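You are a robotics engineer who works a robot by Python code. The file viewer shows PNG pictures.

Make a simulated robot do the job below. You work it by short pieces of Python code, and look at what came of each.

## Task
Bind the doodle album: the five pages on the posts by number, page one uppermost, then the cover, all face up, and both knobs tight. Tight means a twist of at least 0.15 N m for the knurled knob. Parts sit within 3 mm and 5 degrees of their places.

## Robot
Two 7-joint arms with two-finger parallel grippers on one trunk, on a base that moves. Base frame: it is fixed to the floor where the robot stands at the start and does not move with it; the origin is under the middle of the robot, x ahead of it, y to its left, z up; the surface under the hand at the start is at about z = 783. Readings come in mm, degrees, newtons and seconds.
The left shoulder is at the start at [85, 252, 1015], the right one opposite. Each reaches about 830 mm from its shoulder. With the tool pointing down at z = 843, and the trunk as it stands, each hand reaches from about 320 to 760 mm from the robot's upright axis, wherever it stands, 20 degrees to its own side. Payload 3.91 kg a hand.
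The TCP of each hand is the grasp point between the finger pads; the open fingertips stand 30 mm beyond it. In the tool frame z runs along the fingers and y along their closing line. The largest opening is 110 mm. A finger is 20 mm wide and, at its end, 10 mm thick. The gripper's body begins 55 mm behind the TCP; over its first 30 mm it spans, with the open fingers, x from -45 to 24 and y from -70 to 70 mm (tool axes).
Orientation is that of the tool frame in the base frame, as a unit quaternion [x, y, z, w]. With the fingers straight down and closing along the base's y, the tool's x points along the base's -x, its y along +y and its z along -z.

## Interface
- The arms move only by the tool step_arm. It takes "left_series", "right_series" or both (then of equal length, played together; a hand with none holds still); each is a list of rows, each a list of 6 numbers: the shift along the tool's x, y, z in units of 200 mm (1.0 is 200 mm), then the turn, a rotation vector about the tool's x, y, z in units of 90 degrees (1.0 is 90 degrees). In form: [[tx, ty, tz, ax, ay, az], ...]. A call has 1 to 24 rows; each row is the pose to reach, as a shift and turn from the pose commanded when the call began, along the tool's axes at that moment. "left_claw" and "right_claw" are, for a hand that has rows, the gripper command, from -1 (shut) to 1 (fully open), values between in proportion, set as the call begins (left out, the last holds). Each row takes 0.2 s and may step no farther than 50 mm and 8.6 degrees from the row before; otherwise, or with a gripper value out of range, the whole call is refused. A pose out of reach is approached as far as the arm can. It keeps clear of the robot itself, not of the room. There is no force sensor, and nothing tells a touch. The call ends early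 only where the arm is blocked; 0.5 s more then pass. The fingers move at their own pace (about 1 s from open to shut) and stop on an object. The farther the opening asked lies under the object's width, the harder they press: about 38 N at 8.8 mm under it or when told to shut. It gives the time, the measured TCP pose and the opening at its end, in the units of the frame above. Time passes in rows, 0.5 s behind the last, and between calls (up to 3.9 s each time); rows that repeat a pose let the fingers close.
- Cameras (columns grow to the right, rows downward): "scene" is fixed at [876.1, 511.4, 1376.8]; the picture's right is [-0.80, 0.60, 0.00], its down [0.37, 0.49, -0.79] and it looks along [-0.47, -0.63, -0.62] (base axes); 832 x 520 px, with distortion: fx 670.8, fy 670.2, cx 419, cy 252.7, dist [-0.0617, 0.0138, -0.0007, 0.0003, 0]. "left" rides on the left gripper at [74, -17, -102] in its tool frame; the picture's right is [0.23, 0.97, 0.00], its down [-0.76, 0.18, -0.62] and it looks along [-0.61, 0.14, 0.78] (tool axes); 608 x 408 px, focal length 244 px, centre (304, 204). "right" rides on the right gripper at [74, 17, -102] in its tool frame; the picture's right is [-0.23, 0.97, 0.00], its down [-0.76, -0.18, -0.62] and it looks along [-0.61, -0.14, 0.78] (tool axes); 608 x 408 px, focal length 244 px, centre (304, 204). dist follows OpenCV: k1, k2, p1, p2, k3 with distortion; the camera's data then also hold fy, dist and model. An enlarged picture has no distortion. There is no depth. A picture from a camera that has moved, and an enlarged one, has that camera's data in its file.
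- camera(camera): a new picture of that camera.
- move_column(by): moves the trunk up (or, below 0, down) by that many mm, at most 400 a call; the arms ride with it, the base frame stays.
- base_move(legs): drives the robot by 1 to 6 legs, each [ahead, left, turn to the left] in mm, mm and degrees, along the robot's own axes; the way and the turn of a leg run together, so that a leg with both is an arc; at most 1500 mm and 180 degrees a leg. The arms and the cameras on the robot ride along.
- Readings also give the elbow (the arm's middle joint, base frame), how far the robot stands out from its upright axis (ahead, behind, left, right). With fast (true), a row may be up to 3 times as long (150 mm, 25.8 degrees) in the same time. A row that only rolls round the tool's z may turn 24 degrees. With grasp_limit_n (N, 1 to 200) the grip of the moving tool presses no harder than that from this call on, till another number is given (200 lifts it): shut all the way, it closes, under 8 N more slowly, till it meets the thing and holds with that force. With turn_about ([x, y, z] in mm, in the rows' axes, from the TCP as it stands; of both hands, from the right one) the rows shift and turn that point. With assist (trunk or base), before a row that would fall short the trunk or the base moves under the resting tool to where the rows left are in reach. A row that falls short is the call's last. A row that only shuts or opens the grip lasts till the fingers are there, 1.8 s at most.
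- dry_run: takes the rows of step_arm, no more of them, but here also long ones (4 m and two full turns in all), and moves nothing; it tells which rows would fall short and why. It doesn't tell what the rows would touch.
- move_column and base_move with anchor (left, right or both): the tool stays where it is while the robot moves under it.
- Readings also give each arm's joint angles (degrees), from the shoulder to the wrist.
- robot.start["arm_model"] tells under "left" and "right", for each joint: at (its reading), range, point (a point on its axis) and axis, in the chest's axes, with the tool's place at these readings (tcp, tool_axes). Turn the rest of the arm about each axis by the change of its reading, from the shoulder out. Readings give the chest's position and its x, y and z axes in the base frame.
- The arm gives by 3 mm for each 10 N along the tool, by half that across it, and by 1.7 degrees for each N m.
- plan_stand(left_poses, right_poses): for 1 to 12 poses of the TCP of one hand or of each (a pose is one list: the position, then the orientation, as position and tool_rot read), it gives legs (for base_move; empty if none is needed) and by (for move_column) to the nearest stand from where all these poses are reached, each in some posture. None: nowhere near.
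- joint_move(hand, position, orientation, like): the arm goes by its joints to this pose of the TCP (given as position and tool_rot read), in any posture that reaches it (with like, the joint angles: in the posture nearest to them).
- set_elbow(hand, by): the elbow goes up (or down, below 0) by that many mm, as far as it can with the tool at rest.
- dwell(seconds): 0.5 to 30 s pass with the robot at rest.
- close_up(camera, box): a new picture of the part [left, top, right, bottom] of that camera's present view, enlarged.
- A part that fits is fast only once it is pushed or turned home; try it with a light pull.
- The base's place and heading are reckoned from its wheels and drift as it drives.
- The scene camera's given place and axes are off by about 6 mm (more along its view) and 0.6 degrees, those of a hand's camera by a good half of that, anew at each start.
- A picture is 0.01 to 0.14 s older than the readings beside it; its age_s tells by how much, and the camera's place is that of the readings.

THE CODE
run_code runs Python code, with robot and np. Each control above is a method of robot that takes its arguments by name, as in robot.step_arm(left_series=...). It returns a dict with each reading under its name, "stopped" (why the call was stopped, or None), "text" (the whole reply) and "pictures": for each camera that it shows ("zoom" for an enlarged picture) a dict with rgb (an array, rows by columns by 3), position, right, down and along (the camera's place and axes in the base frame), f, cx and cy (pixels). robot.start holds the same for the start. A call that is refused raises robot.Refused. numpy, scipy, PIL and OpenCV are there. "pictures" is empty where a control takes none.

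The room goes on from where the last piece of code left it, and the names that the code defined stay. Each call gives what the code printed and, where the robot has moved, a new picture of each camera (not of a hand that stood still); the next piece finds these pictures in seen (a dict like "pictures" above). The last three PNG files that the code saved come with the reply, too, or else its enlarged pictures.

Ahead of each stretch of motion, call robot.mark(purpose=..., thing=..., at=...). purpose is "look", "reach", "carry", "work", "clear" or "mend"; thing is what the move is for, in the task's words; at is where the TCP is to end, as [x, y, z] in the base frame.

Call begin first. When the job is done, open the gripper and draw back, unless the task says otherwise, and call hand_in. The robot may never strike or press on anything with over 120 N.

Request:
begin()

```text
The code runs in /workdir/runs/start0.
time: 0.0
left_position: [391.4, 183.7, 1110.4]
left_tool_rot: [-0.001, 1.0, -0.001, 0.0]
left_opening: 109.9
left_joint angles: [153.4, 40.3, -71.7, 108.3, 125.4, -115.2, 79.9]
left_elbow: [318.6, 445.0, 1156.5]
right_position: [575.8, -158.9, 1043.7]
right_tool_rot: [0.001, 1.0, 0.0, 0.0]
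right_opening: 110.0
right_joint angles: [138.8, 24.4, -72.9, 74.5, -83.1, 115.2, -126.5]
right_elbow: [388.9, -363.5, 1100.5]
trunk travel left (down, up): [-275.0, 239.0]
robot x, y, heading: [1.9, -2.8, -0.0]
stands out: [629.0, 319.0, 518.0, 441.0]
chest position: [68.3, -0.4, 1027.0]
chest axes: [[0.82, 0.0, -0.5723], [0.0, 1.0, 0.0], [0.5723, 0.0, 0.82]]
at 0 s; pictures: scene, right, left
```

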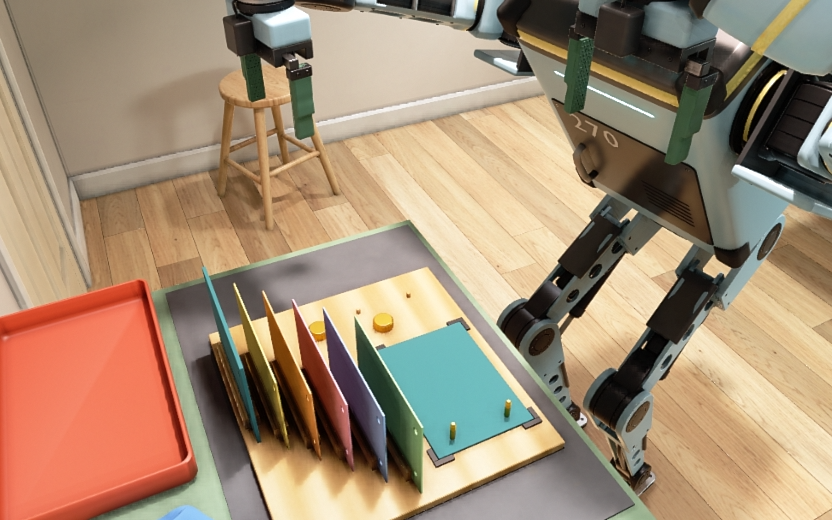

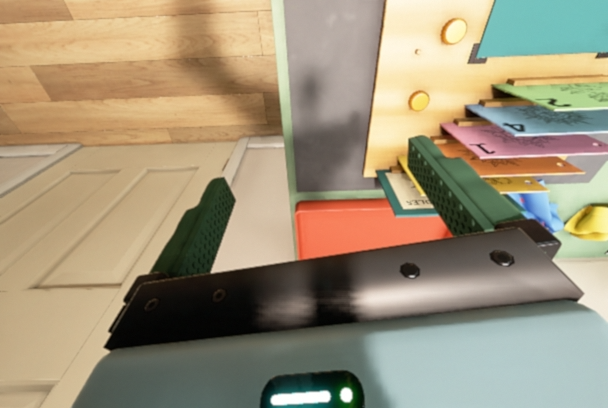

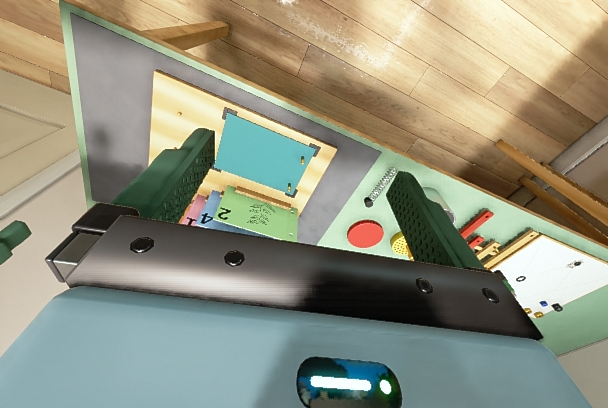

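```python
import numpy as np
from PIL import Image
print(robot.start.keys())
for k,v in robot.start.items():
    if k not in('pictures','text'): print(k,v)
for c,p in robot.start['pictures'].items():
    print(c,{k:(v if k!='rgb' else v.shape) for k,v in p.items()})
r=robot.close_up(camera='scene',box=[180,240,600,520])
print(r['text'])
r=robot.close_up(camera='right',box=[360,0,608,230])
r=robot.close_up(camera='left',box=[140,60,360,260])
```

```text
dict_keys(['stopped', 'text', 'time', 'left_position', 'left_tool_rot', 'left_opening', 'left_joint angles', 'left_elbow', 'right_position', 'right_tool_rot', 'right_opening', 'right_joint angles', 'right_elbow', 'trunk travel left (down, up)', 'robot x, y, heading', 'stands out', 'chest position', 'chest axes', 'pictures', 'arm_model'])
stopped None
time 0.0
left_position [391.4, 183.7, 1110.4]
left_tool_rot [-0.001, 1.0, -0.001, 0.0]
left_opening 109.9
left_joint angles [153.4, 40.3, -71.7, 108.3, 125.4, -115.2, 79.9]
left_elbow [318.6, 445.0, 1156.5]
right_position [575.8, -158.9, 1043.7]
right_tool_rot [0.001, 1.0, 0.0, 0.0]
right_opening 110.0
right_joint angles [138.8, 24.4, -72.9, 74.5, -83.1, 115.2, -126.5]
right_elbow [388.9, -363.5, 1100.5]
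trunk travel left (down, up) [-275.0, 239.0]
robot x, y, heading [1.9, -2.8, -0.0]
stands out [629.0, 319.0, 518.0, 441.0]
chest position [68.3, -0.4, 1027.0]
chest axes [[0.82, 0.0, -0.5723], [0.0, 1.0, 0.0], [0.5723, 0.0, 0.82]]
arm_model {'left': {'at': [153.35, 40.3, -71.67, 108.31, 125.4, -115.17, 79.85], 'range': [[-66.0, 170.0], [-23.0, 147.0], [-147.0, 147.0], [2.0, 144.0], [-164.0, 164.0], [-115.0, 115.0], [-172.0, 172.0]], 'point': [[20.0, 182.0, 0.0], [20.0, 252.0, 0.0], [54.2, 316.6, 68.1], [133.7, 445.5, 247.5], [132.3, 369.6, 316.8], [108.7, 183.6, 408.9], [140.2, 183.5, 363.7]], 'axis': [[0.0, -1.0, 0.0], [-0.8938, 0.0, 0.4485], [-0.3421, -0.6468, -0.6816], [0.9397, -0.2398, -0.244], [0.1128, 0.8905, -0.4408], [-0.8076, -0.1763, -0.5628], [-0.5719, 0.0009, 0.8203]], 'slides': [False, False, False, False, False, False, False], 'tcp': [217.4, 183.4, 253.0], 'tool_axes': [[-0.8203, -0.0001, -0.5719], [0.0005, 1.0, -0.0008], [0.5719, -0.0009, -0.8203]]}, 'right': {'at': [138.85, 24.4, -72.9, 74.46, -83.1, 115.16, -126.48], 'range': [[-66.0, 170.0], [-23.0, 147.0], [-147.0, 147.0], [2.0, 144.0], [-164.0, 164.0], [-115.0, 115.0], [-172.0, 172.0]], 'point': [[20.0, -182.0, 0.0], [20.0, -252.0, 0.0], [79.8, -293.2, 68.5], [220.6, -363.4, 242.9], [257.0, -310.8, 323.3], [298.3, -158.7, 460.5], [329.8, -158.7, 415.4]], 'axis': [[0.0, -1.0, 0.0], [0.753, 0.0, -0.6581], [0.5993, -0.4132, 0.6857], [-0.7996, -0.2678, 0.5375], [0.1976, 0.7279, 0.6567], [-0.6591, 0.5945, -0.4607], [0.5728, -0.0001, -0.8197]], 'slides': [False, False, False, False, False, False, False], 'tcp': [407.1, -158.8, 304.8], 'tool_axes': [[-0.8197, -0.0001, -0.5728], [0.0, 1.0, -0.0002], [0.5728, -0.0001, -0.8197]]}}
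scene {'position': array([ 876.1,  511.4, 1376.8]), 'right': array([-0.8008,  0.599 ,  0.    ]), 'down': array([ 0.3692,  0.4936, -0.7874]), 'along': array([-0.4716, -0.6305, -0.6164]), 'f': 670.8, 'cx': 419.0, 'cy': 252.7, 'fy': 670.2, 'dist': array([-0.0617,  0.0138, -0.0007,  0.0003,  0.    ]), 'model': 'radial', 'age_s': 0.112, 'rgb': (520, 832, 3)}
right {'position': array([ 503.2, -141.7, 1144.7]), 'right': array([0.2258, 0.9742, 0.0013]), 'down': array([ 0.7614, -0.1773,  0.6235]), 'along': array([ 0.6077, -0.1398, -0.7818]), 'f': 243.9, 'cx': 304.0, 'cy': 204.0, 'age_s': 0.027, 'rgb': (408, 608, 3)}
left {'position': array([ 317. ,  166.2, 1211.7]), 'right': array([-0.2268,  0.9739, -0.0011]), 'down': array([0.762 , 0.1781, 0.6226]), 'along': array([ 0.6065,  0.1403, -0.7826]), 'f': 243.9, 'cx': 304.0, 'cy': 204.0, 'age_s': 0.024, 'rgb': (408, 608, 3)}
1.82 times; it has an f, cx and cy of its own
at 0 s; pictures: 002_zoom.png, 003_zoom.png, 004_zoom.png
```

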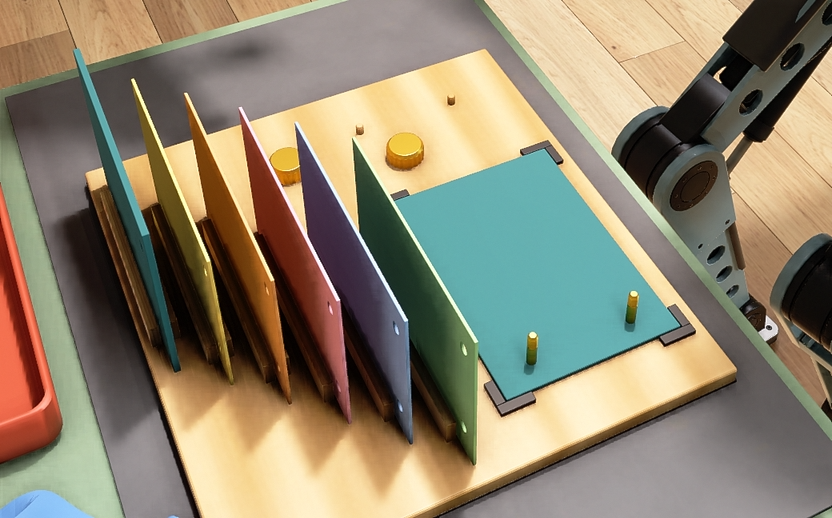

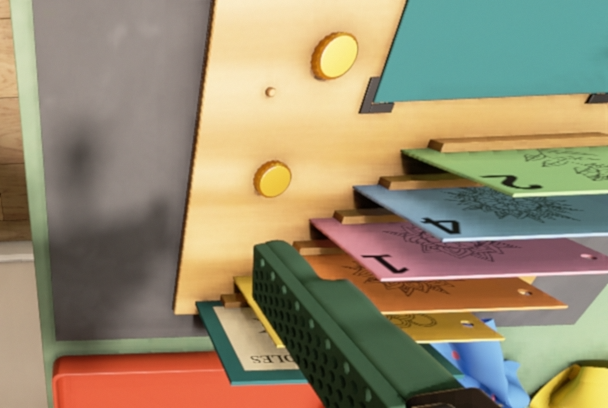

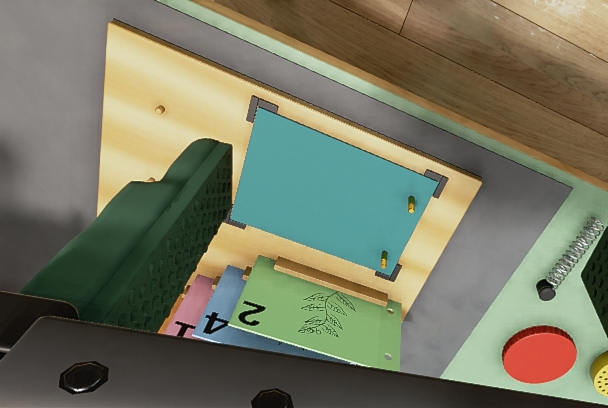

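```python
import cv2, pickle
Z={}
def zoom(name,cam,box):
    r=robot.close_up(camera=cam,box=box)
    p=r['pictures']['zoom']; Z[name]=p
    Image.fromarray(p['rgb']).save(name+'.png')
    print(name,{k:(np.round(v,4) if k!='rgb' and not isinstance(v,str) else getattr(v,'shape',v)) for k,v in p.items()})
    return p
zoom('s_posts','scene',[410,380,550,467])
zoom('s_knobs','scene',[290,275,430,362])
zoom('s_holes','scene',[300,380,460,500])
```

```text
s_posts {'position': array([ 876.1,  511.4, 1376.8]), 'right': array([-0.8008,  0.599 ,  0.    ]), 'down': array([ 0.3692,  0.4936, -0.7874]), 'along': array([-0.4716, -0.6305, -0.6164]), 'f': np.float64(3918.6), 'cx': np.float64(56.6), 'cy': np.float64(-746.3), 'age_s': np.float64(0.112), 'rgb': (518, 832, 3)}
s_knobs {'position': array([ 876.1,  511.4, 1376.8]), 'right': array([-0.8008,  0.599 ,  0.    ]), 'down': array([ 0.3692,  0.4936, -0.7874]), 'along': array([-0.4716, -0.6305, -0.6164]), 'f': np.float64(3971.1), 'cx': np.float64(766.8), 'cy': np.float64(-132.3), 'age_s': np.float64(0.112), 'rgb': (518, 832, 3)}
s_holes {'position': array([ 876.1,  511.4, 1376.8]), 'right': array([-0.8008,  0.599 ,  0.    ]), 'down': array([ 0.3692,  0.4936, -0.7874]), 'along': array([-0.4716, -0.6305, -0.6164]), 'f': np.float64(2836.7), 'cx': np.float64(583.0), 'cy': np.float64(-540.3), 'age_s': np.float64(0.112), 'rgb': (518, 832, 3)}
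at 0 s; pictures: s_posts.png, s_knobs.png, s_holes.png
```

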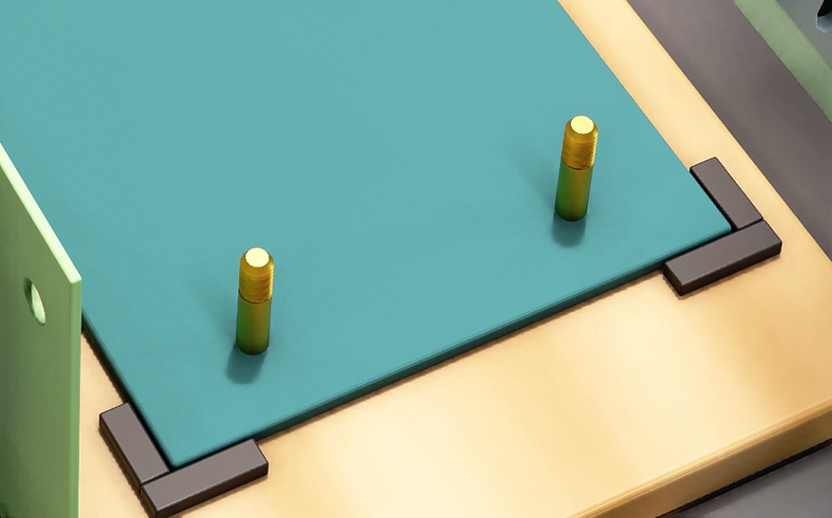

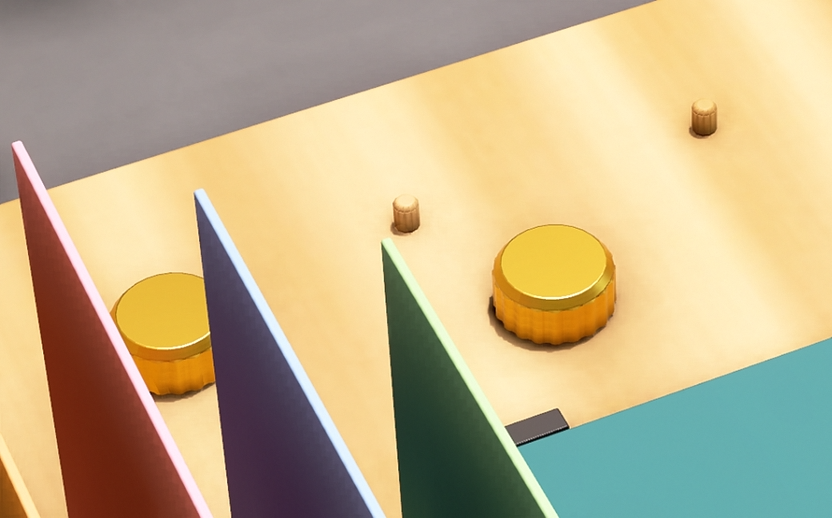

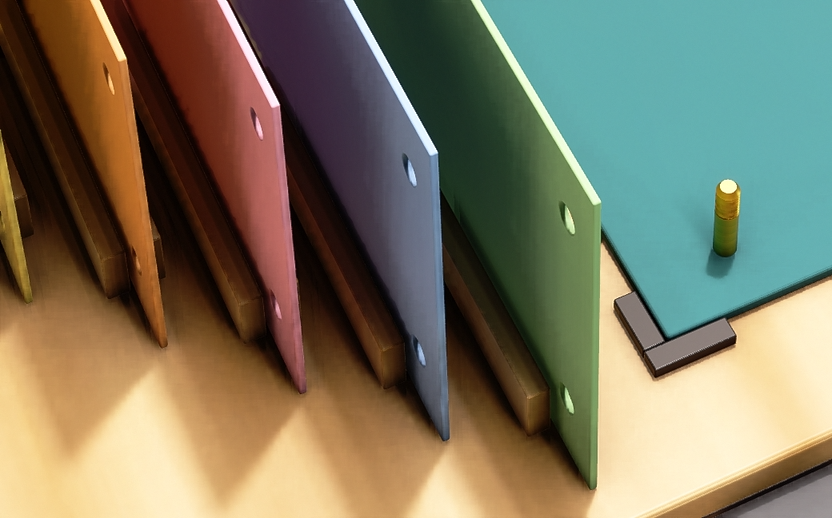

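```python
zoom('r_pages','right',[370,70,608,230])
zoom('r_knobs','right',[380,5,520,125])
zoom('l_posts','left',[250,130,350,230])
```

```text
r_pages {'position': array([ 503.2, -141.7, 1144.7]), 'right': array([0.2258, 0.9742, 0.0013]), 'down': array([ 0.7614, -0.1773,  0.6235]), 'along': array([ 0.6077, -0.1398, -0.7818]), 'f': np.float64(622.0), 'cx': np.float64(-167.2), 'cy': np.float64(341.7), 'age_s': np.float64(0.027), 'rgb': (408, 608, 3)}
r_knobs {'position': array([ 503.2, -141.7, 1144.7]), 'right': array([0.2258, 0.9742, 0.0013]), 'down': array([ 0.7614, -0.1773,  0.6235]), 'along': array([ 0.6077, -0.1398, -0.7818]), 'f': np.float64(829.3), 'cx': np.float64(-192.4), 'cy': np.float64(676.6), 'age_s': np.float64(0.027), 'rgb': (408, 608, 3)}
l_posts {'position': array([ 317. ,  166.2, 1211.7]), 'right': array([-0.2268,  0.9739, -0.0011]), 'down': array([0.762 , 0.1781, 0.6226]), 'along': array([ 0.6065,  0.1403, -0.7826]), 'f': np.float64(995.2), 'cx': np.float64(320.3), 'cy': np.float64(301.9), 'age_s': np.float64(0.024), 'rgb': (408, 608, 3)}
at 0 s; pictures: r_pages.png, r_knobs.png, l_posts.png
```

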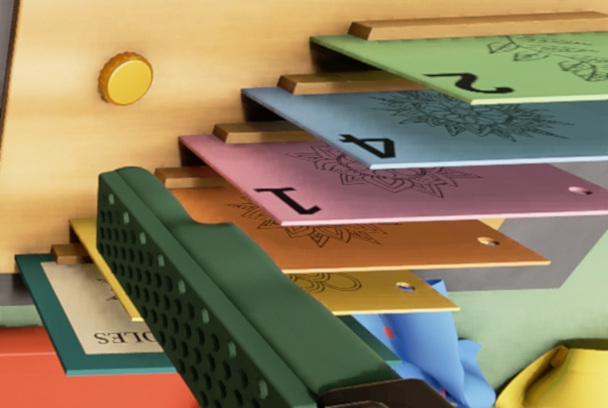

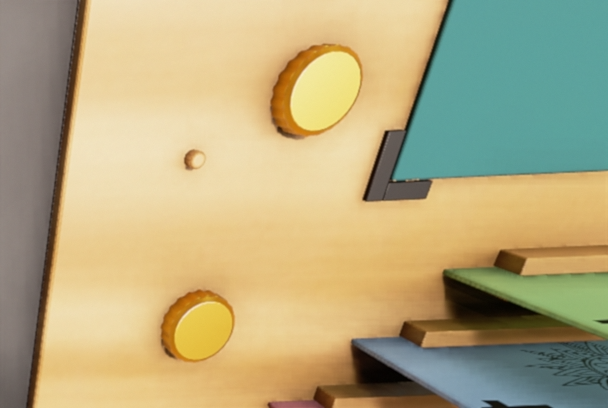

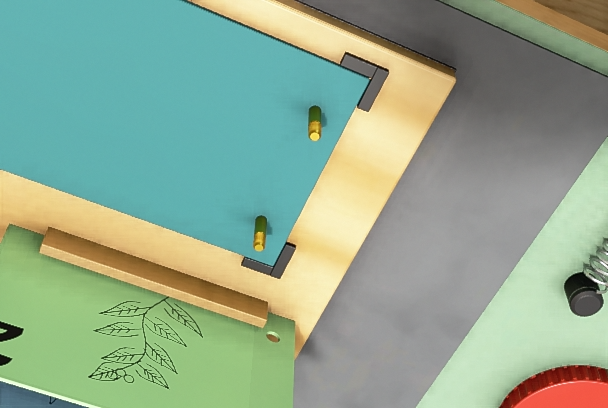

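```python
zoom('s_rack1','scene',[185,255,345,355])
zoom('s_rack2','scene',[195,340,355,480])
zoom('l_page','left',[180,165,320,255])
```

```text
s_rack1 {'position': array([ 876.1,  511.4, 1376.8]), 'right': array([-0.8008,  0.599 ,  0.    ]), 'down': array([ 0.3692,  0.4936, -0.7874]), 'along': array([-0.4716, -0.6305, -0.6164]), 'f': np.float64(3439.3), 'cx': np.float64(1211.3), 'cy': np.float64(-12.0), 'age_s': np.float64(0.112), 'rgb': (518, 832, 3)}
s_rack2 {'position': array([ 876.1,  511.4, 1376.8]), 'right': array([-0.8008,  0.599 ,  0.    ]), 'down': array([ 0.3692,  0.4936, -0.7874]), 'along': array([-0.4716, -0.6305, -0.6164]), 'f': np.float64(2425.4), 'cx': np.float64(942.7), 'cy': np.float64(-316.6), 'age_s': np.float64(0.112), 'rgb': (518, 832, 3)}
l_page {'position': array([ 317. ,  166.2, 1211.7]), 'right': array([-0.2268,  0.9739, -0.0011]), 'down': array([0.762 , 0.1781, 0.6226]), 'along': array([ 0.6065,  0.1403, -0.7826]), 'f': np.float64(1059.3), 'cx': np.float64(538.5), 'cy': np.float64(177.9), 'age_s': np.float64(0.024), 'rgb': (408, 608, 3)}
at 0 s; pictures: s_rack1.png, s_rack2.png, l_page.png
```

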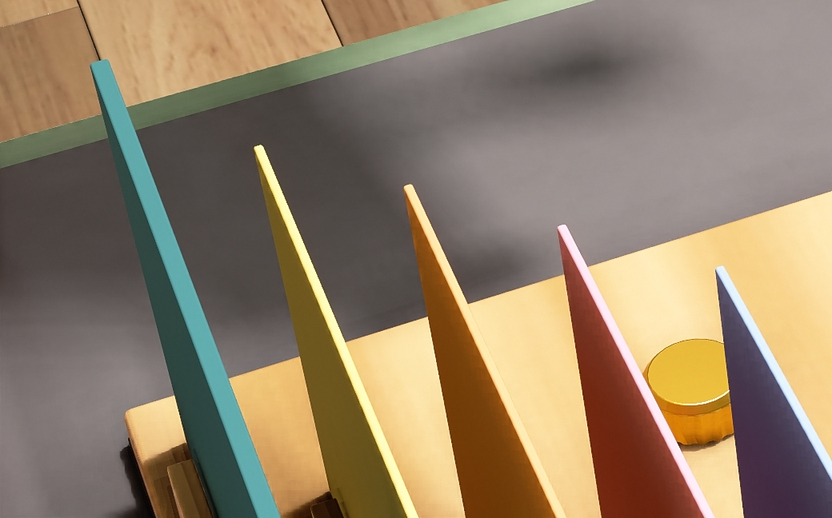

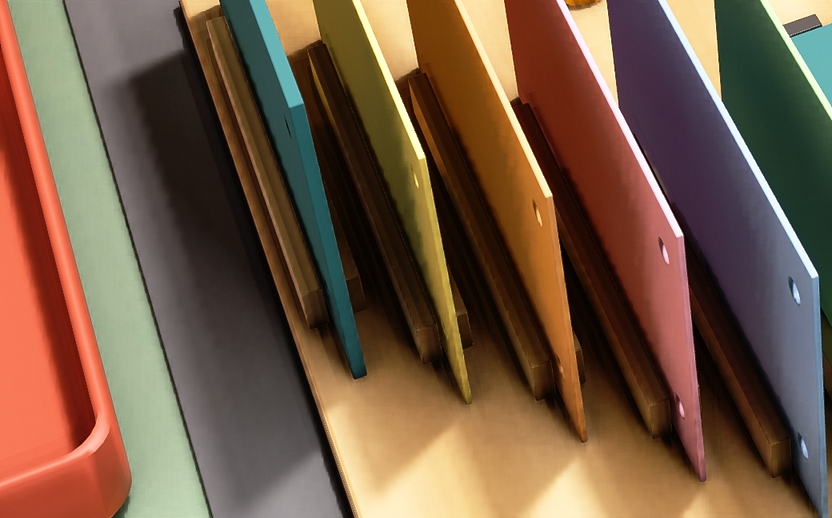

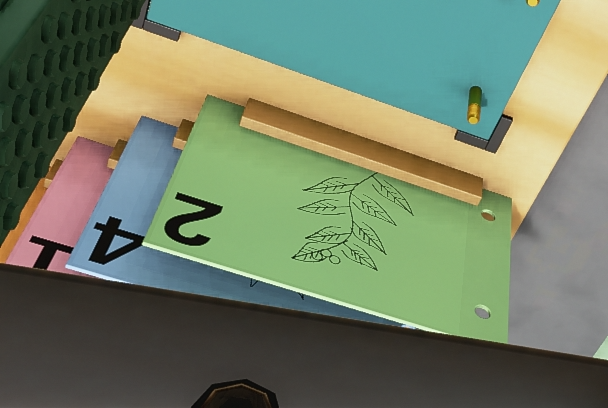

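```python
def ray(p,uv):
    u,v=uv
    if 'dist' in p:
        K=np.array([[p['f'],0,p['cx']],[0,p['fy'],p['cy']],[0,0,1]])
        x,y=cv2.undistortPoints(np.array([[[u,v]]],float),K,np.array(p['dist']))[0,0]
    else:
        x,y=(u-p['cx'])/p['f'],(v-p['cy'])/p['f']
    d=p['along']+x*p['right']+y*p['down']
    return np.array(p['position'],float),d/np.linalg.norm(d)
def tri(*obs):
    A=np.zeros((3,3));b=np.zeros(3);rs=[]
    for p,uv in obs:
        if isinstance(p,str):p=Z[p]
        o,d=ray(p,uv);M=np.eye(3)-np.outer(d,d);A+=M;b+=M@o;rs.append((o,M))
    X=np.linalg.solve(A,b)
    return np.round(X,1),[round(float(np.linalg.norm(M@(X-o))),1) for o,M in rs]
def onz(p,uv,z):
    if isinstance(p,str):p=Z[p]
    o,d=ray(p,uv);return np.round(o+d*(z-o[2])/d[2],1)
def proj(p,X):
    if isinstance(p,str):p=Z[p]
    X=np.asarray(X,float)-p['position'];z=X@p['along'];x=X@p['right']/z;y=X@p['down']/z
    if 'dist' in p:
        k1,k2,p1,p2,k3=p['dist'];r2=x*x+y*y;s=1+k1*r2+k2*r2*r2
        x,y=x*s+2*p1*x*y+p2*(r2+2*x*x),y*s+p1*(r2+2*y*y)+2*p2*x*y
        return np.stack([p['cx']+p['f']*x,p['cy']+p['fy']*y],-1)
    return np.stack([p['cx']+p['f']*x,p['cy']+p['f']*y],-1)
print('post near top',tri(('s_posts',(582,124)),('l_posts',(314.5,136))))
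print('post far top',tri(('s_posts',(257,257)),('l_posts',(259,248))))
print('corner near +y',tri(('s_posts',(731,231)),('l_posts',(370,78))))
print('corner far +y',tri(('s_posts',(172,467)),('l_posts',(272,266))))
print('knob1 top',tri(('s_knobs',(554,261)),('r_knobs',(326,90))))
print('knob2 top',tri(('s_rack1',(697,369)),('r_knobs',(203,331))))
print('peg',tri(('s_knobs',(405,200)),('r_knobs',(197,159))))
print('green top -y',tri(('s_knobs',(386,240)),('r_pages',(472,103)),('l_page',(143,243))))
print('blue top -y',tri(('s_knobs',(199,190)),('r_pages',(372,168)),('l_page',(66,268))))
print('pink top -y',tri(('s_knobs',(17,142)),('r_pages',(283,223))))
print('cover top -y',tri(('s_rack1',(100,62)),('r_pages',(66,373))))
print('green hole up',tri(('s_holes',(568,218)),('l_page',(483,311))))
print('green hole lo',tri(('s_holes',(567,398)),('l_page',(488,215))))
print('green bot +y',tri(('s_holes',(594,489)),('l_page',(512,198))))
print('orange top +y',tri(('s_rack2',(549,196)),('r_pages',(550,263))))
print('yellow top +y',tri(('s_rack2',(422,157)),('r_pages',(459,309))))
zoom('s_gr','scene',[190,0,350,145]);zoom('s_gl','scene',[540,0,800,175])
```

```text
post near top (array([528.6, 208.5, 826. ]), [4.0, 4.0])
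post far top (array([593.3, 196.4, 825.9]), [3.9, 3.9])
corner near +y (array([507.8, 228.9, 801.2]), [4.2, 4.2])
corner far +y (array([620.1, 207.3, 801.5]), [3.7, 3.7])
knob1 top (array([559.9,  17.3, 817.5]), [0.4, 0.4])
knob2 top (array([628.7, -16.8, 817.9]), [0.5, 0.5])
peg (array([571.5, -20.5, 812.7]), [0.7, 0.7])
green top -y (array([629.3,  75.6, 903.7]), [3.1, 3.0, 5.1])
blue top -y (array([648.9,  45.9, 904.5]), [2.9, 2.7, 4.7])
pink top -y (array([669.1,  15.8, 907.5]), [1.0, 1.0])
cover top -y (array([726.6, -76.7, 917.3]), [1.6, 1.6])
green hole up (array([654.3, 215.3, 882. ]), [4.0, 4.0])
green hole lo (array([654.3, 214.8, 816.6]), [4.1, 4.1])
green bot +y (array([656. , 227.1, 798. ]), [3.9, 3.9])
orange top +y (array([717.5, 137.1, 906.5]), [0.3, 0.3])
yellow top +y (array([736.7, 107.2, 906.5]), [0.6, 0.6])
s_gr {'position': array([ 876.1,  511.4, 1376.8]), 'right': array([-0.8008,  0.599 ,  0.    ]), 'down': array([ 0.3692,  0.4936, -0.7874]), 'along': array([-0.4716, -0.6305, -0.6164]), 'f': np.float64(2338.6), 'cx': np.float64(941.8), 'cy': np.float64(894.8), 'age_s': np.float64(0.112), 'rgb': (518, 832, 3)}
s_gl {'position': array([ 876.1,  511.4, 1376.8]), 'right': array([-0.8008,  0.599 ,  0.    ]), 'down': array([ 0.3692,  0.4936, -0.7874]), 'along': array([-0.4716, -0.6305, -0.6164]), 'f': np.float64(1915.8), 'cx': np.float64(-315.9), 'cy': np.float64(740.9), 'age_s': np.float64(0.112), 'rgb': (518, 832, 3)}
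at 0 s; pictures: s_gr.png, s_gl.png
```

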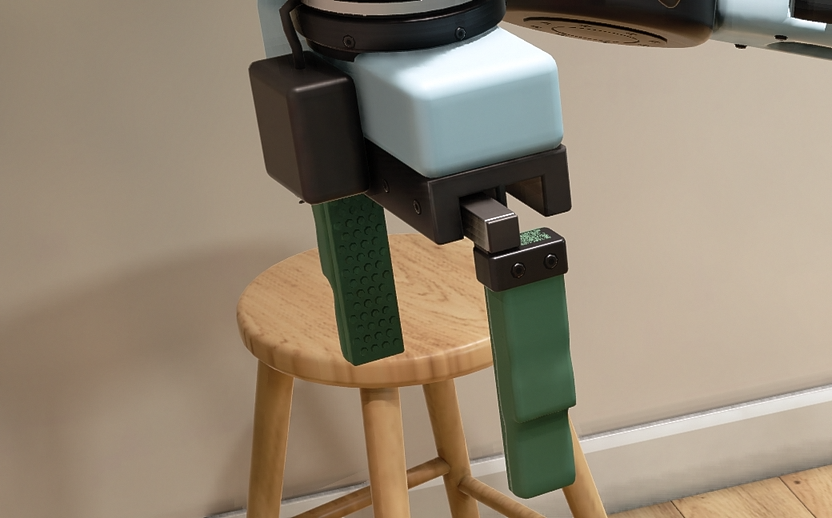

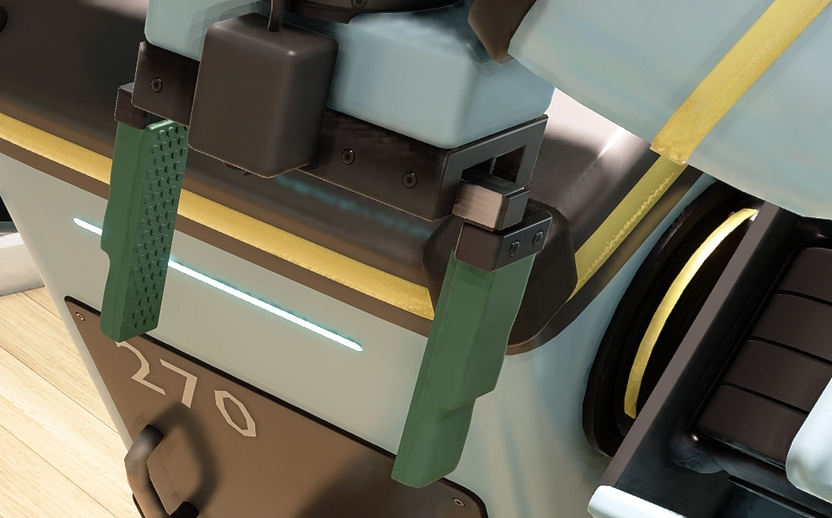

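```python
from scipy.spatial.transform import Rotation as Rot
S0=robot.start
def pose(r,h): return np.array(r[h+'_position'],float),Rot.from_quat(r[h+'_tool_rot']).as_matrix()
def box_edges(lo,hi):
    import itertools
    P=[np.array(c) for c in itertools.product(*zip(lo,hi))]
    return [(a,b) for i,a in enumerate(P) for b in P[i+1:] if (a!=b).sum()==1]
def draw(p,segs,name,col=(255,0,0),sc=1,img=None):
    if isinstance(p,str):p=Z[p]
    im=cv2.resize(p['rgb'],None,fx=sc,fy=sc,interpolation=cv2.INTER_CUBIC).copy() if img is None else img
    for a,b in segs:
        if (np.array(a)-p['position'])@p['along']<5 or (np.array(b)-p['position'])@p['along']<5: continue
        A=(proj(p,a)+.5)*sc-.5;B=(proj(p,b)+.5)*sc-.5
        if np.abs(A).max()>1e5 or np.abs(B).max()>1e5: continue
        cv2.line(im,tuple(np.round(A*16).astype(int)),tuple(np.round(B*16).astype(int)),col,1,cv2.LINE_AA,4)
    if name: Image.fromarray(im).save(name+'.png')
    return im
def fingers(r,h):
    t,R=pose(r,h);o=r[h+'_opening']/2;out=[]
    for s in(1,-1):
        for a,b in box_edges([-10,s*o,0],[10,s*(o+10),30]): out.append((t+R@a,t+R@b))
    return out
import os
def zq(name,cam,box):
    r=robot.close_up(camera=cam,box=box);Z[name]=r['pictures']['zoom'];return Z[name]
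zq('s_fr','scene',[210,55,350,142]);zq('s_fl','scene',[555,85,695,172])
draw('s_fr',fingers(S0,'right'),'o1',sc=1.5);draw('s_fl',fingers(S0,'left'),'o2',sc=1.5)
zq('r_f','right',[170,110,480,260]);draw('r_f',fingers(S0,'right'),'o3',sc=2)
print(Z['s_fr']['f'],Z['r_f']['f'])
```

```text
3907.4 478.4
at 0 s; pictures: o1.png, o2.png, o3.png
```

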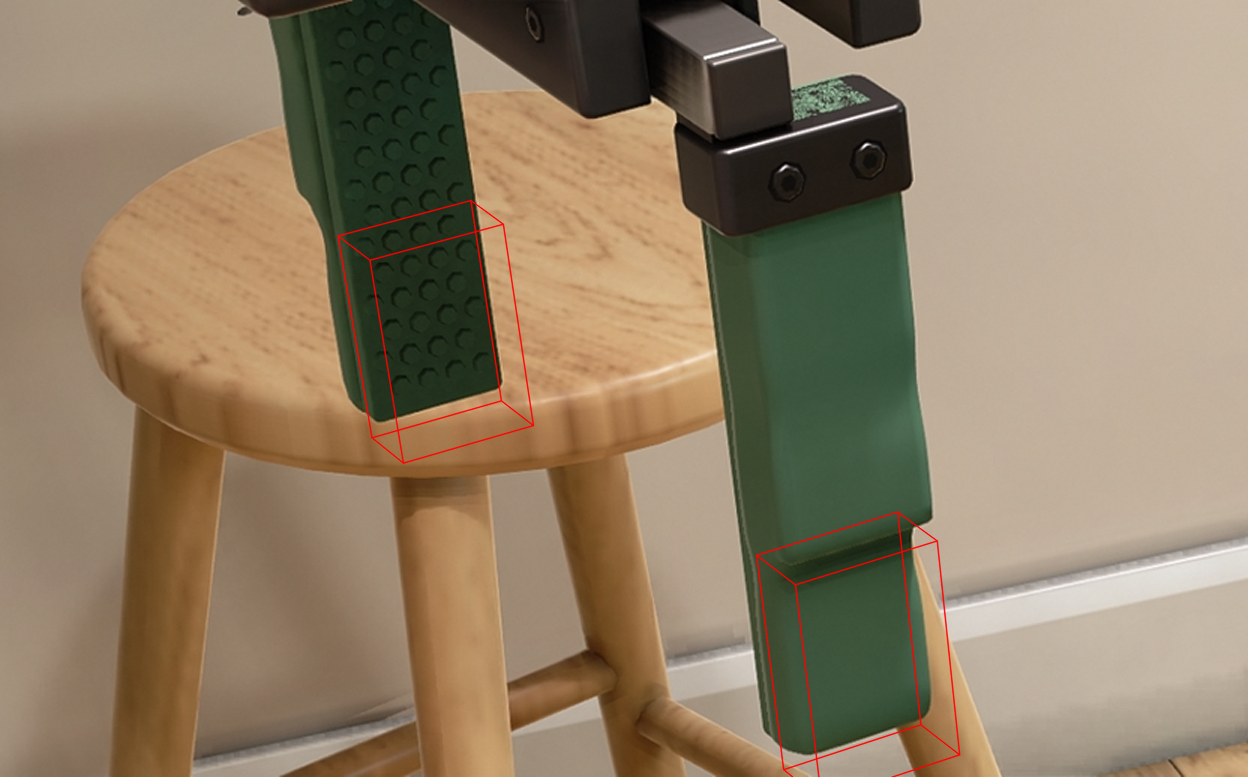

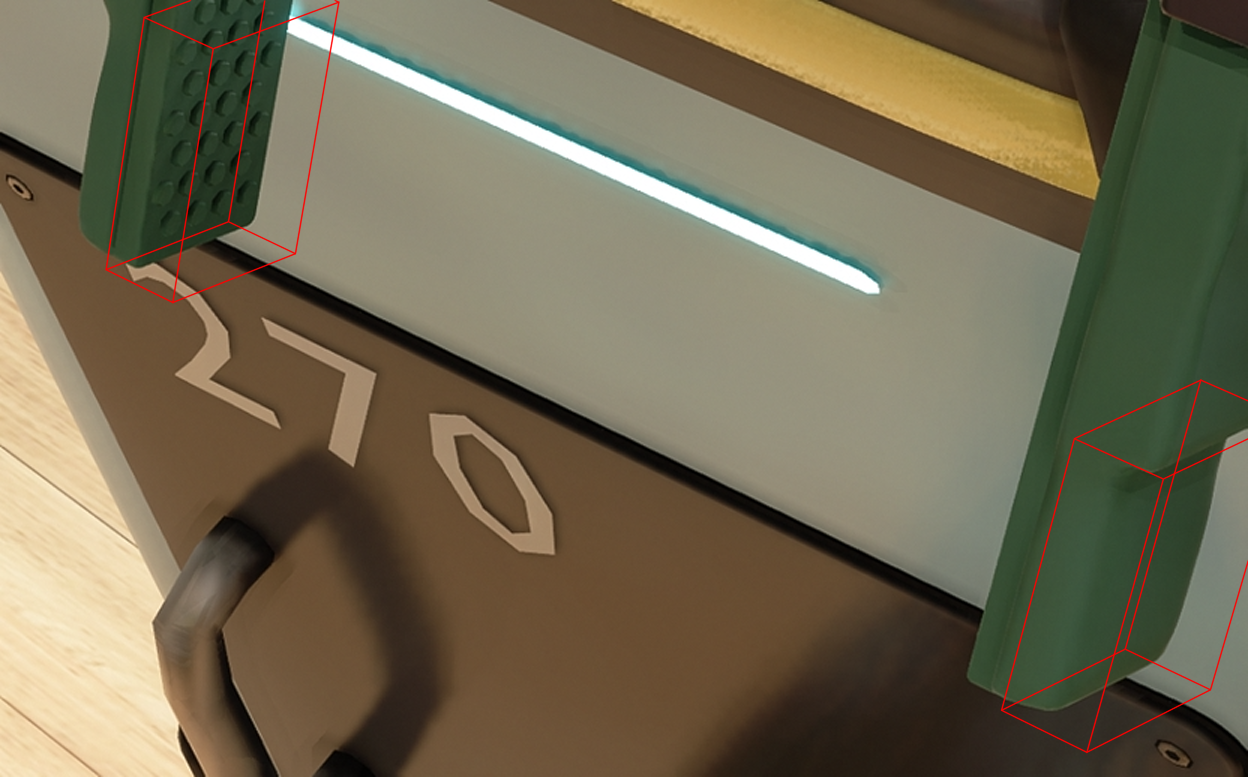

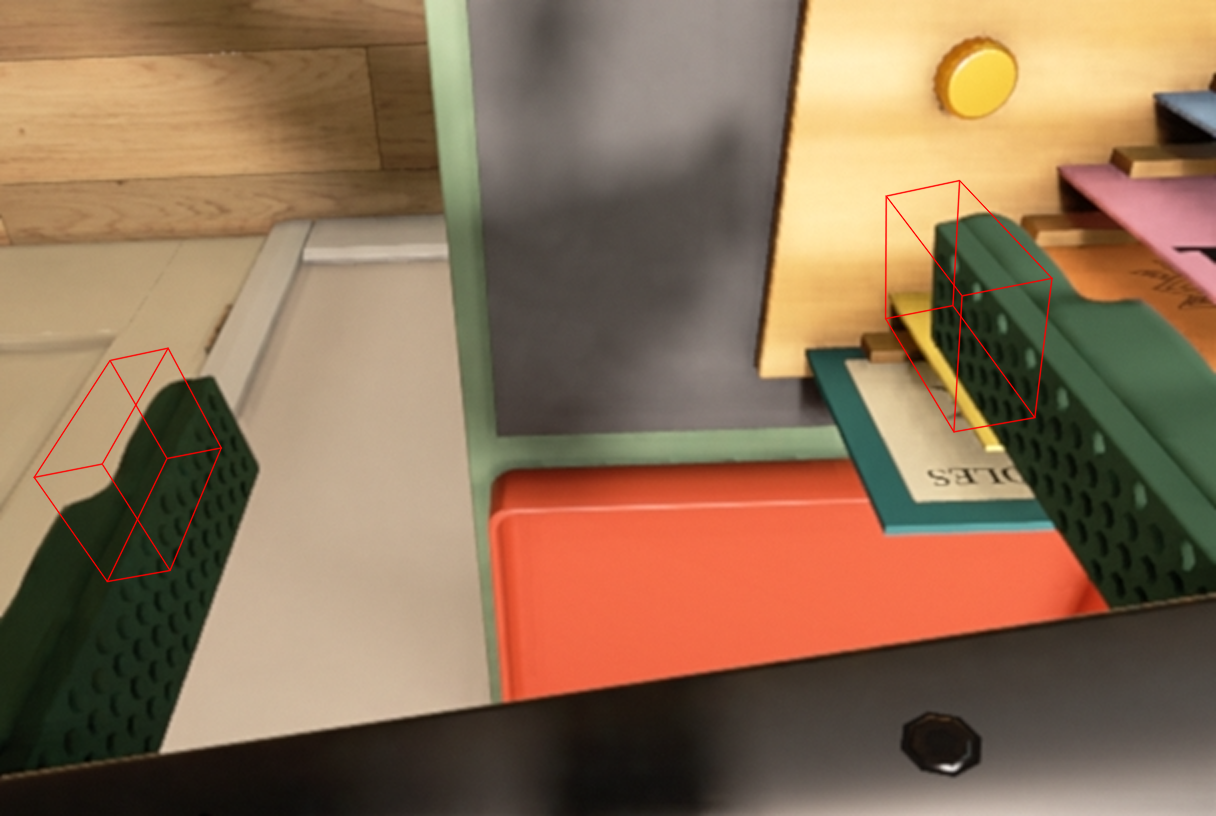

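```python
zq('l_f','left',[130,100,470,270]);draw('l_f',fingers(S0,'left'),'o1',sc=2)
zq('l_a','left',[140,62,241,130]);draw('l_a',[],'o2',sc=2)
zq('l_b','left',[245,135,346,203]);draw('l_b',[],'o3',sc=2)
```

```text
at 0 s; pictures: o1.png, o2.png, o3.png
```

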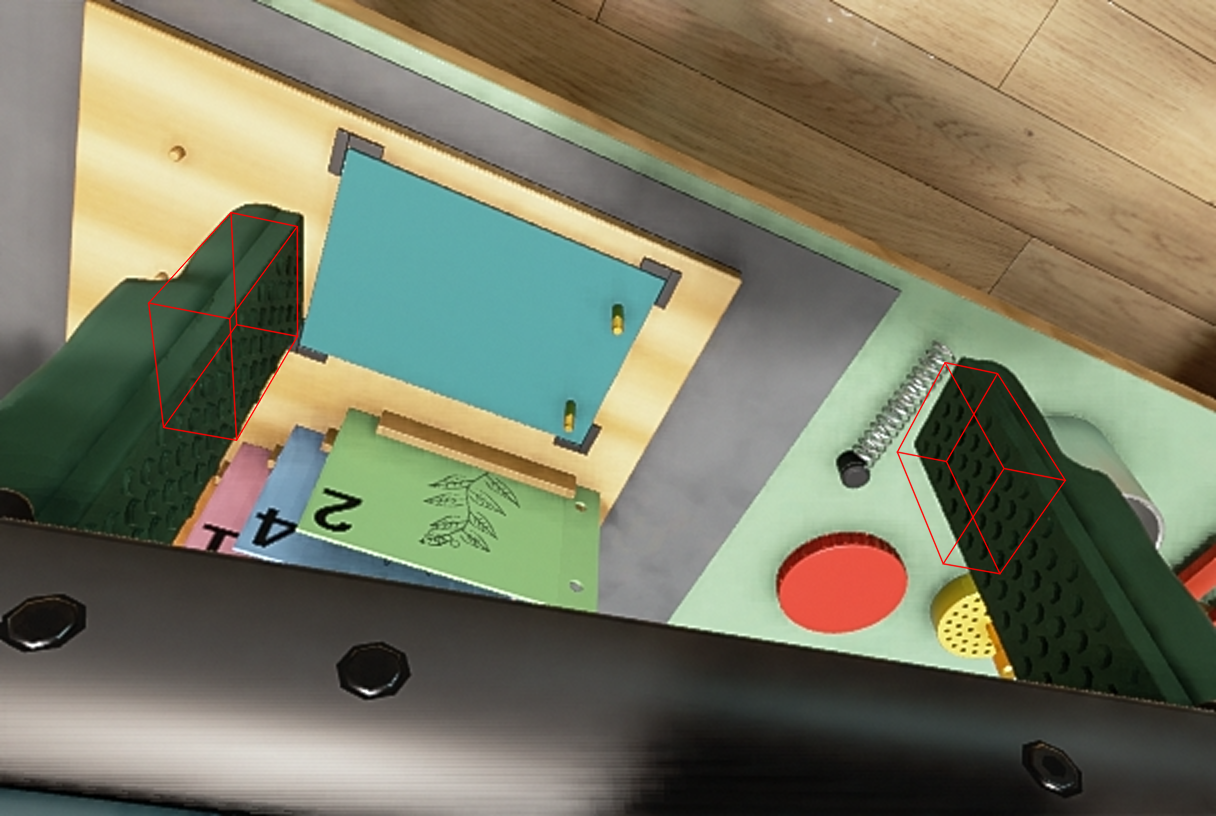

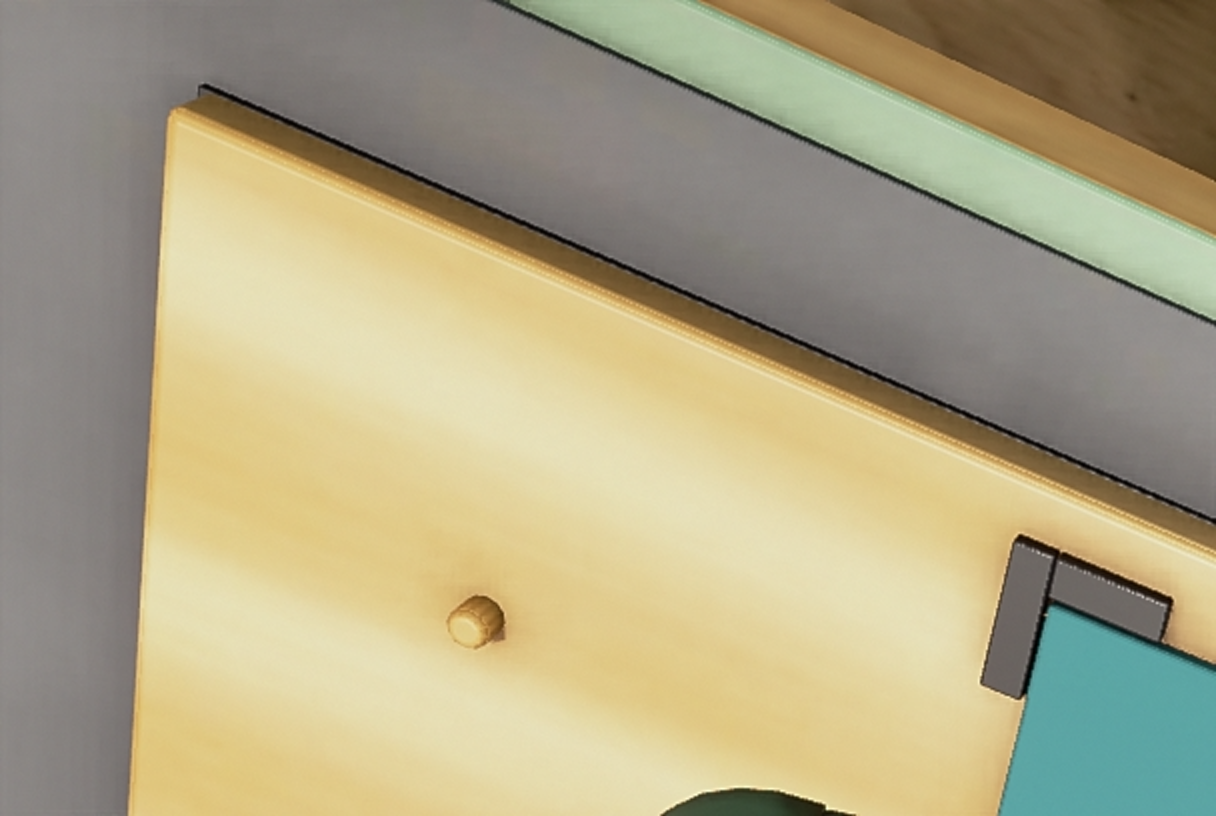

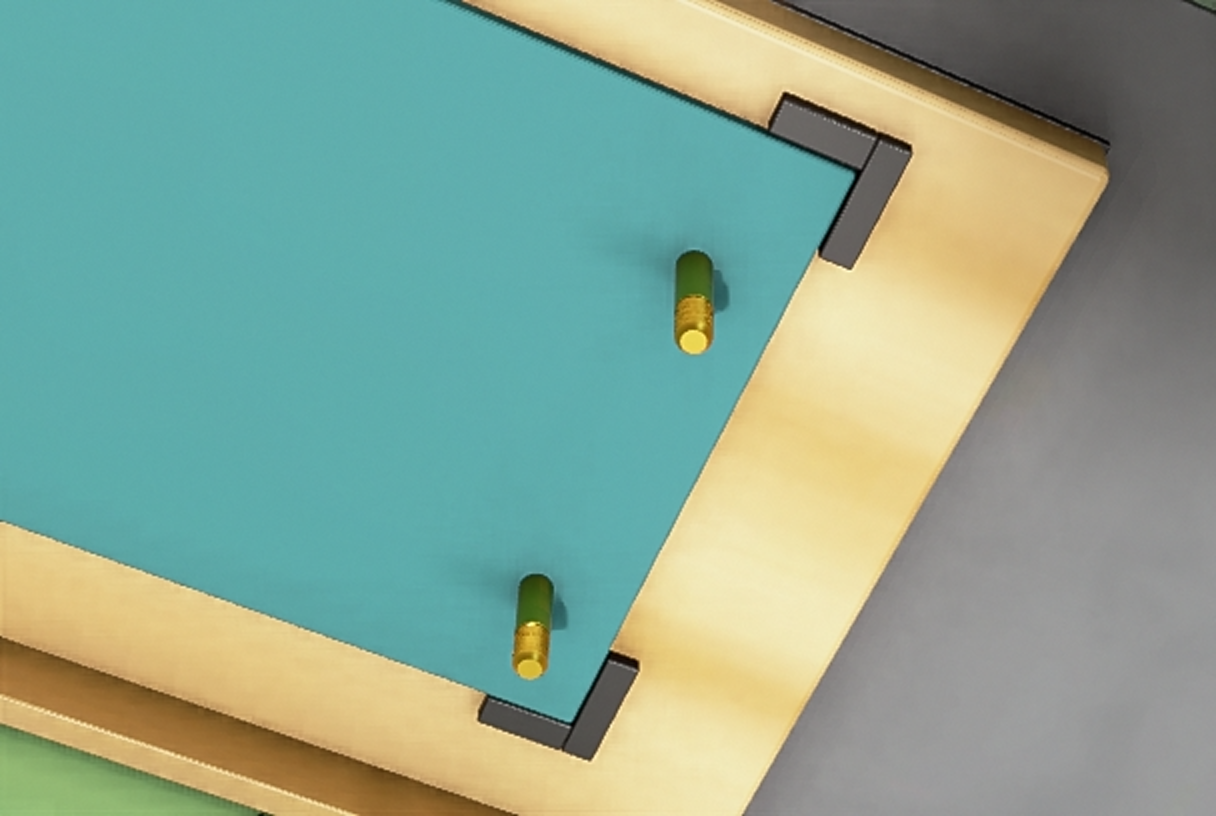

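```python
zq('s_a','scene',[355,258,494,345]);draw('s_a',[],'o1',sc=1.5)
zq('s_b','scene',[425,385,575,479]);draw('s_b',[],'o2',sc=1.5)
zq('s_c','scene',[150,205,430,380]);draw('s_c',[],'o3',sc=1.5)
```

```text
at 0 s; pictures: o1.png, o2.png, o3.png
```

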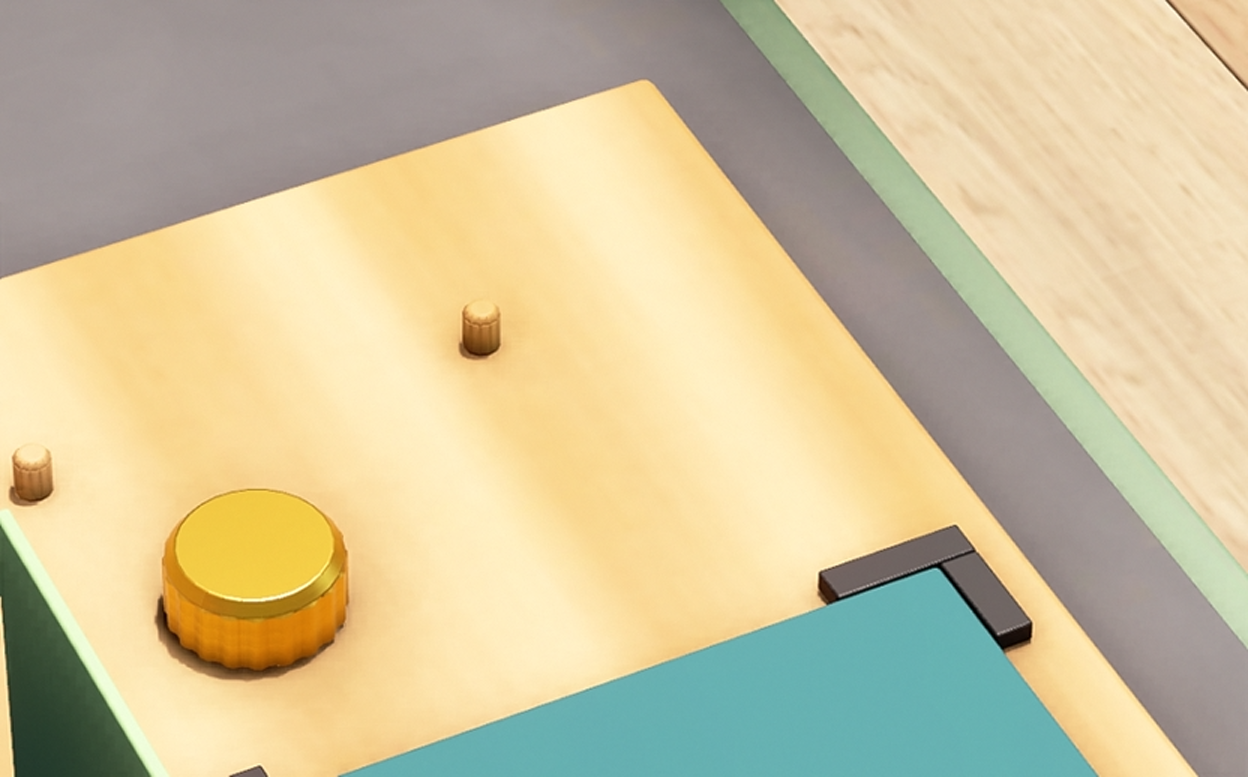

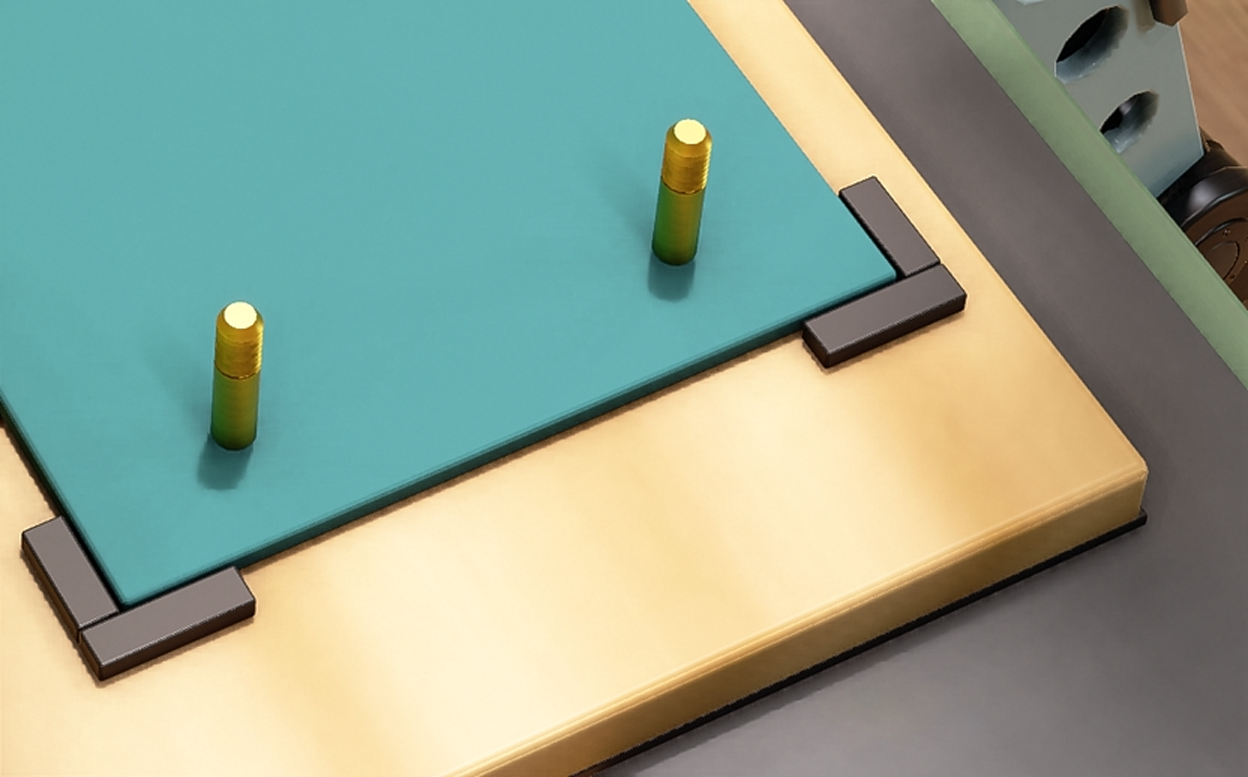

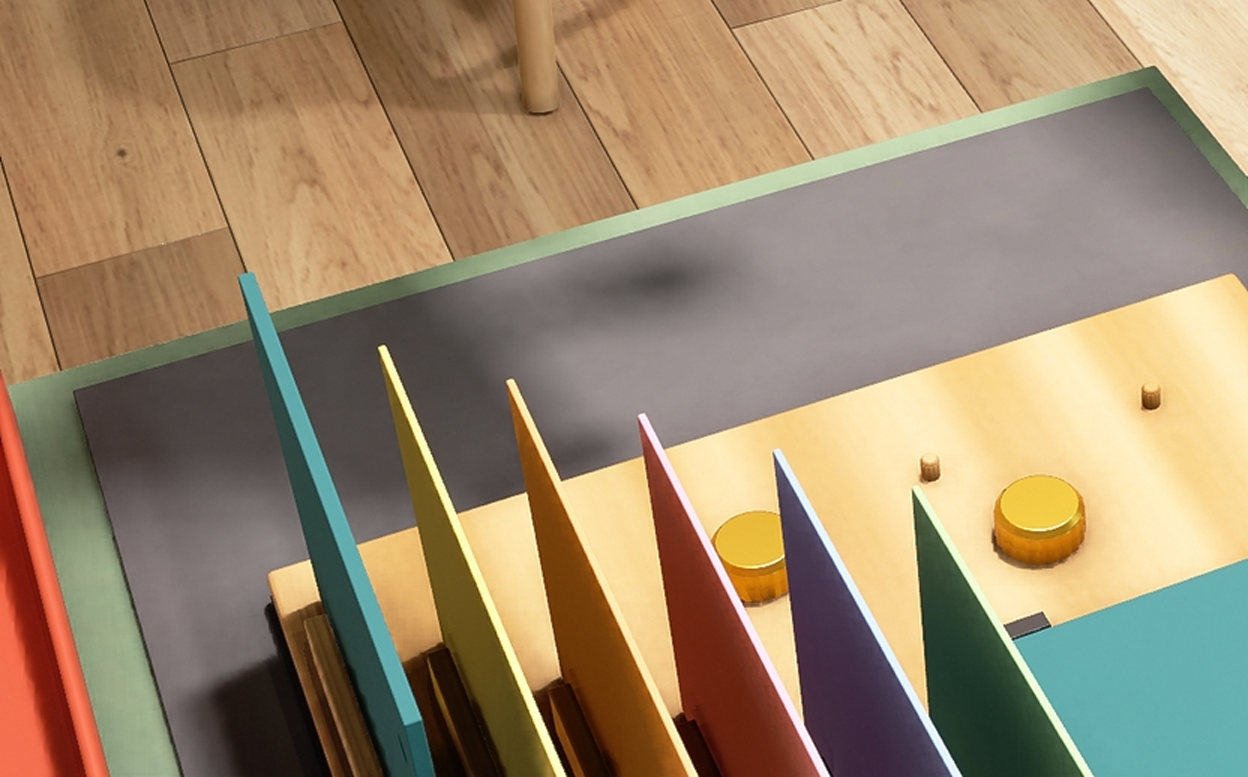

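```python
zq('r_a','right',[400,10,519,90]);draw('r_a',[],'o1',sc=2)
zq('r_b','right',[355,130,490,221]);draw('r_b',[],'o2',sc=2)
zq('r_c','right',[470,75,608,200]);draw('r_c',[],'o3',sc=2)
```

```text
at 0 s; pictures: o1.png, o2.png, o3.png
```

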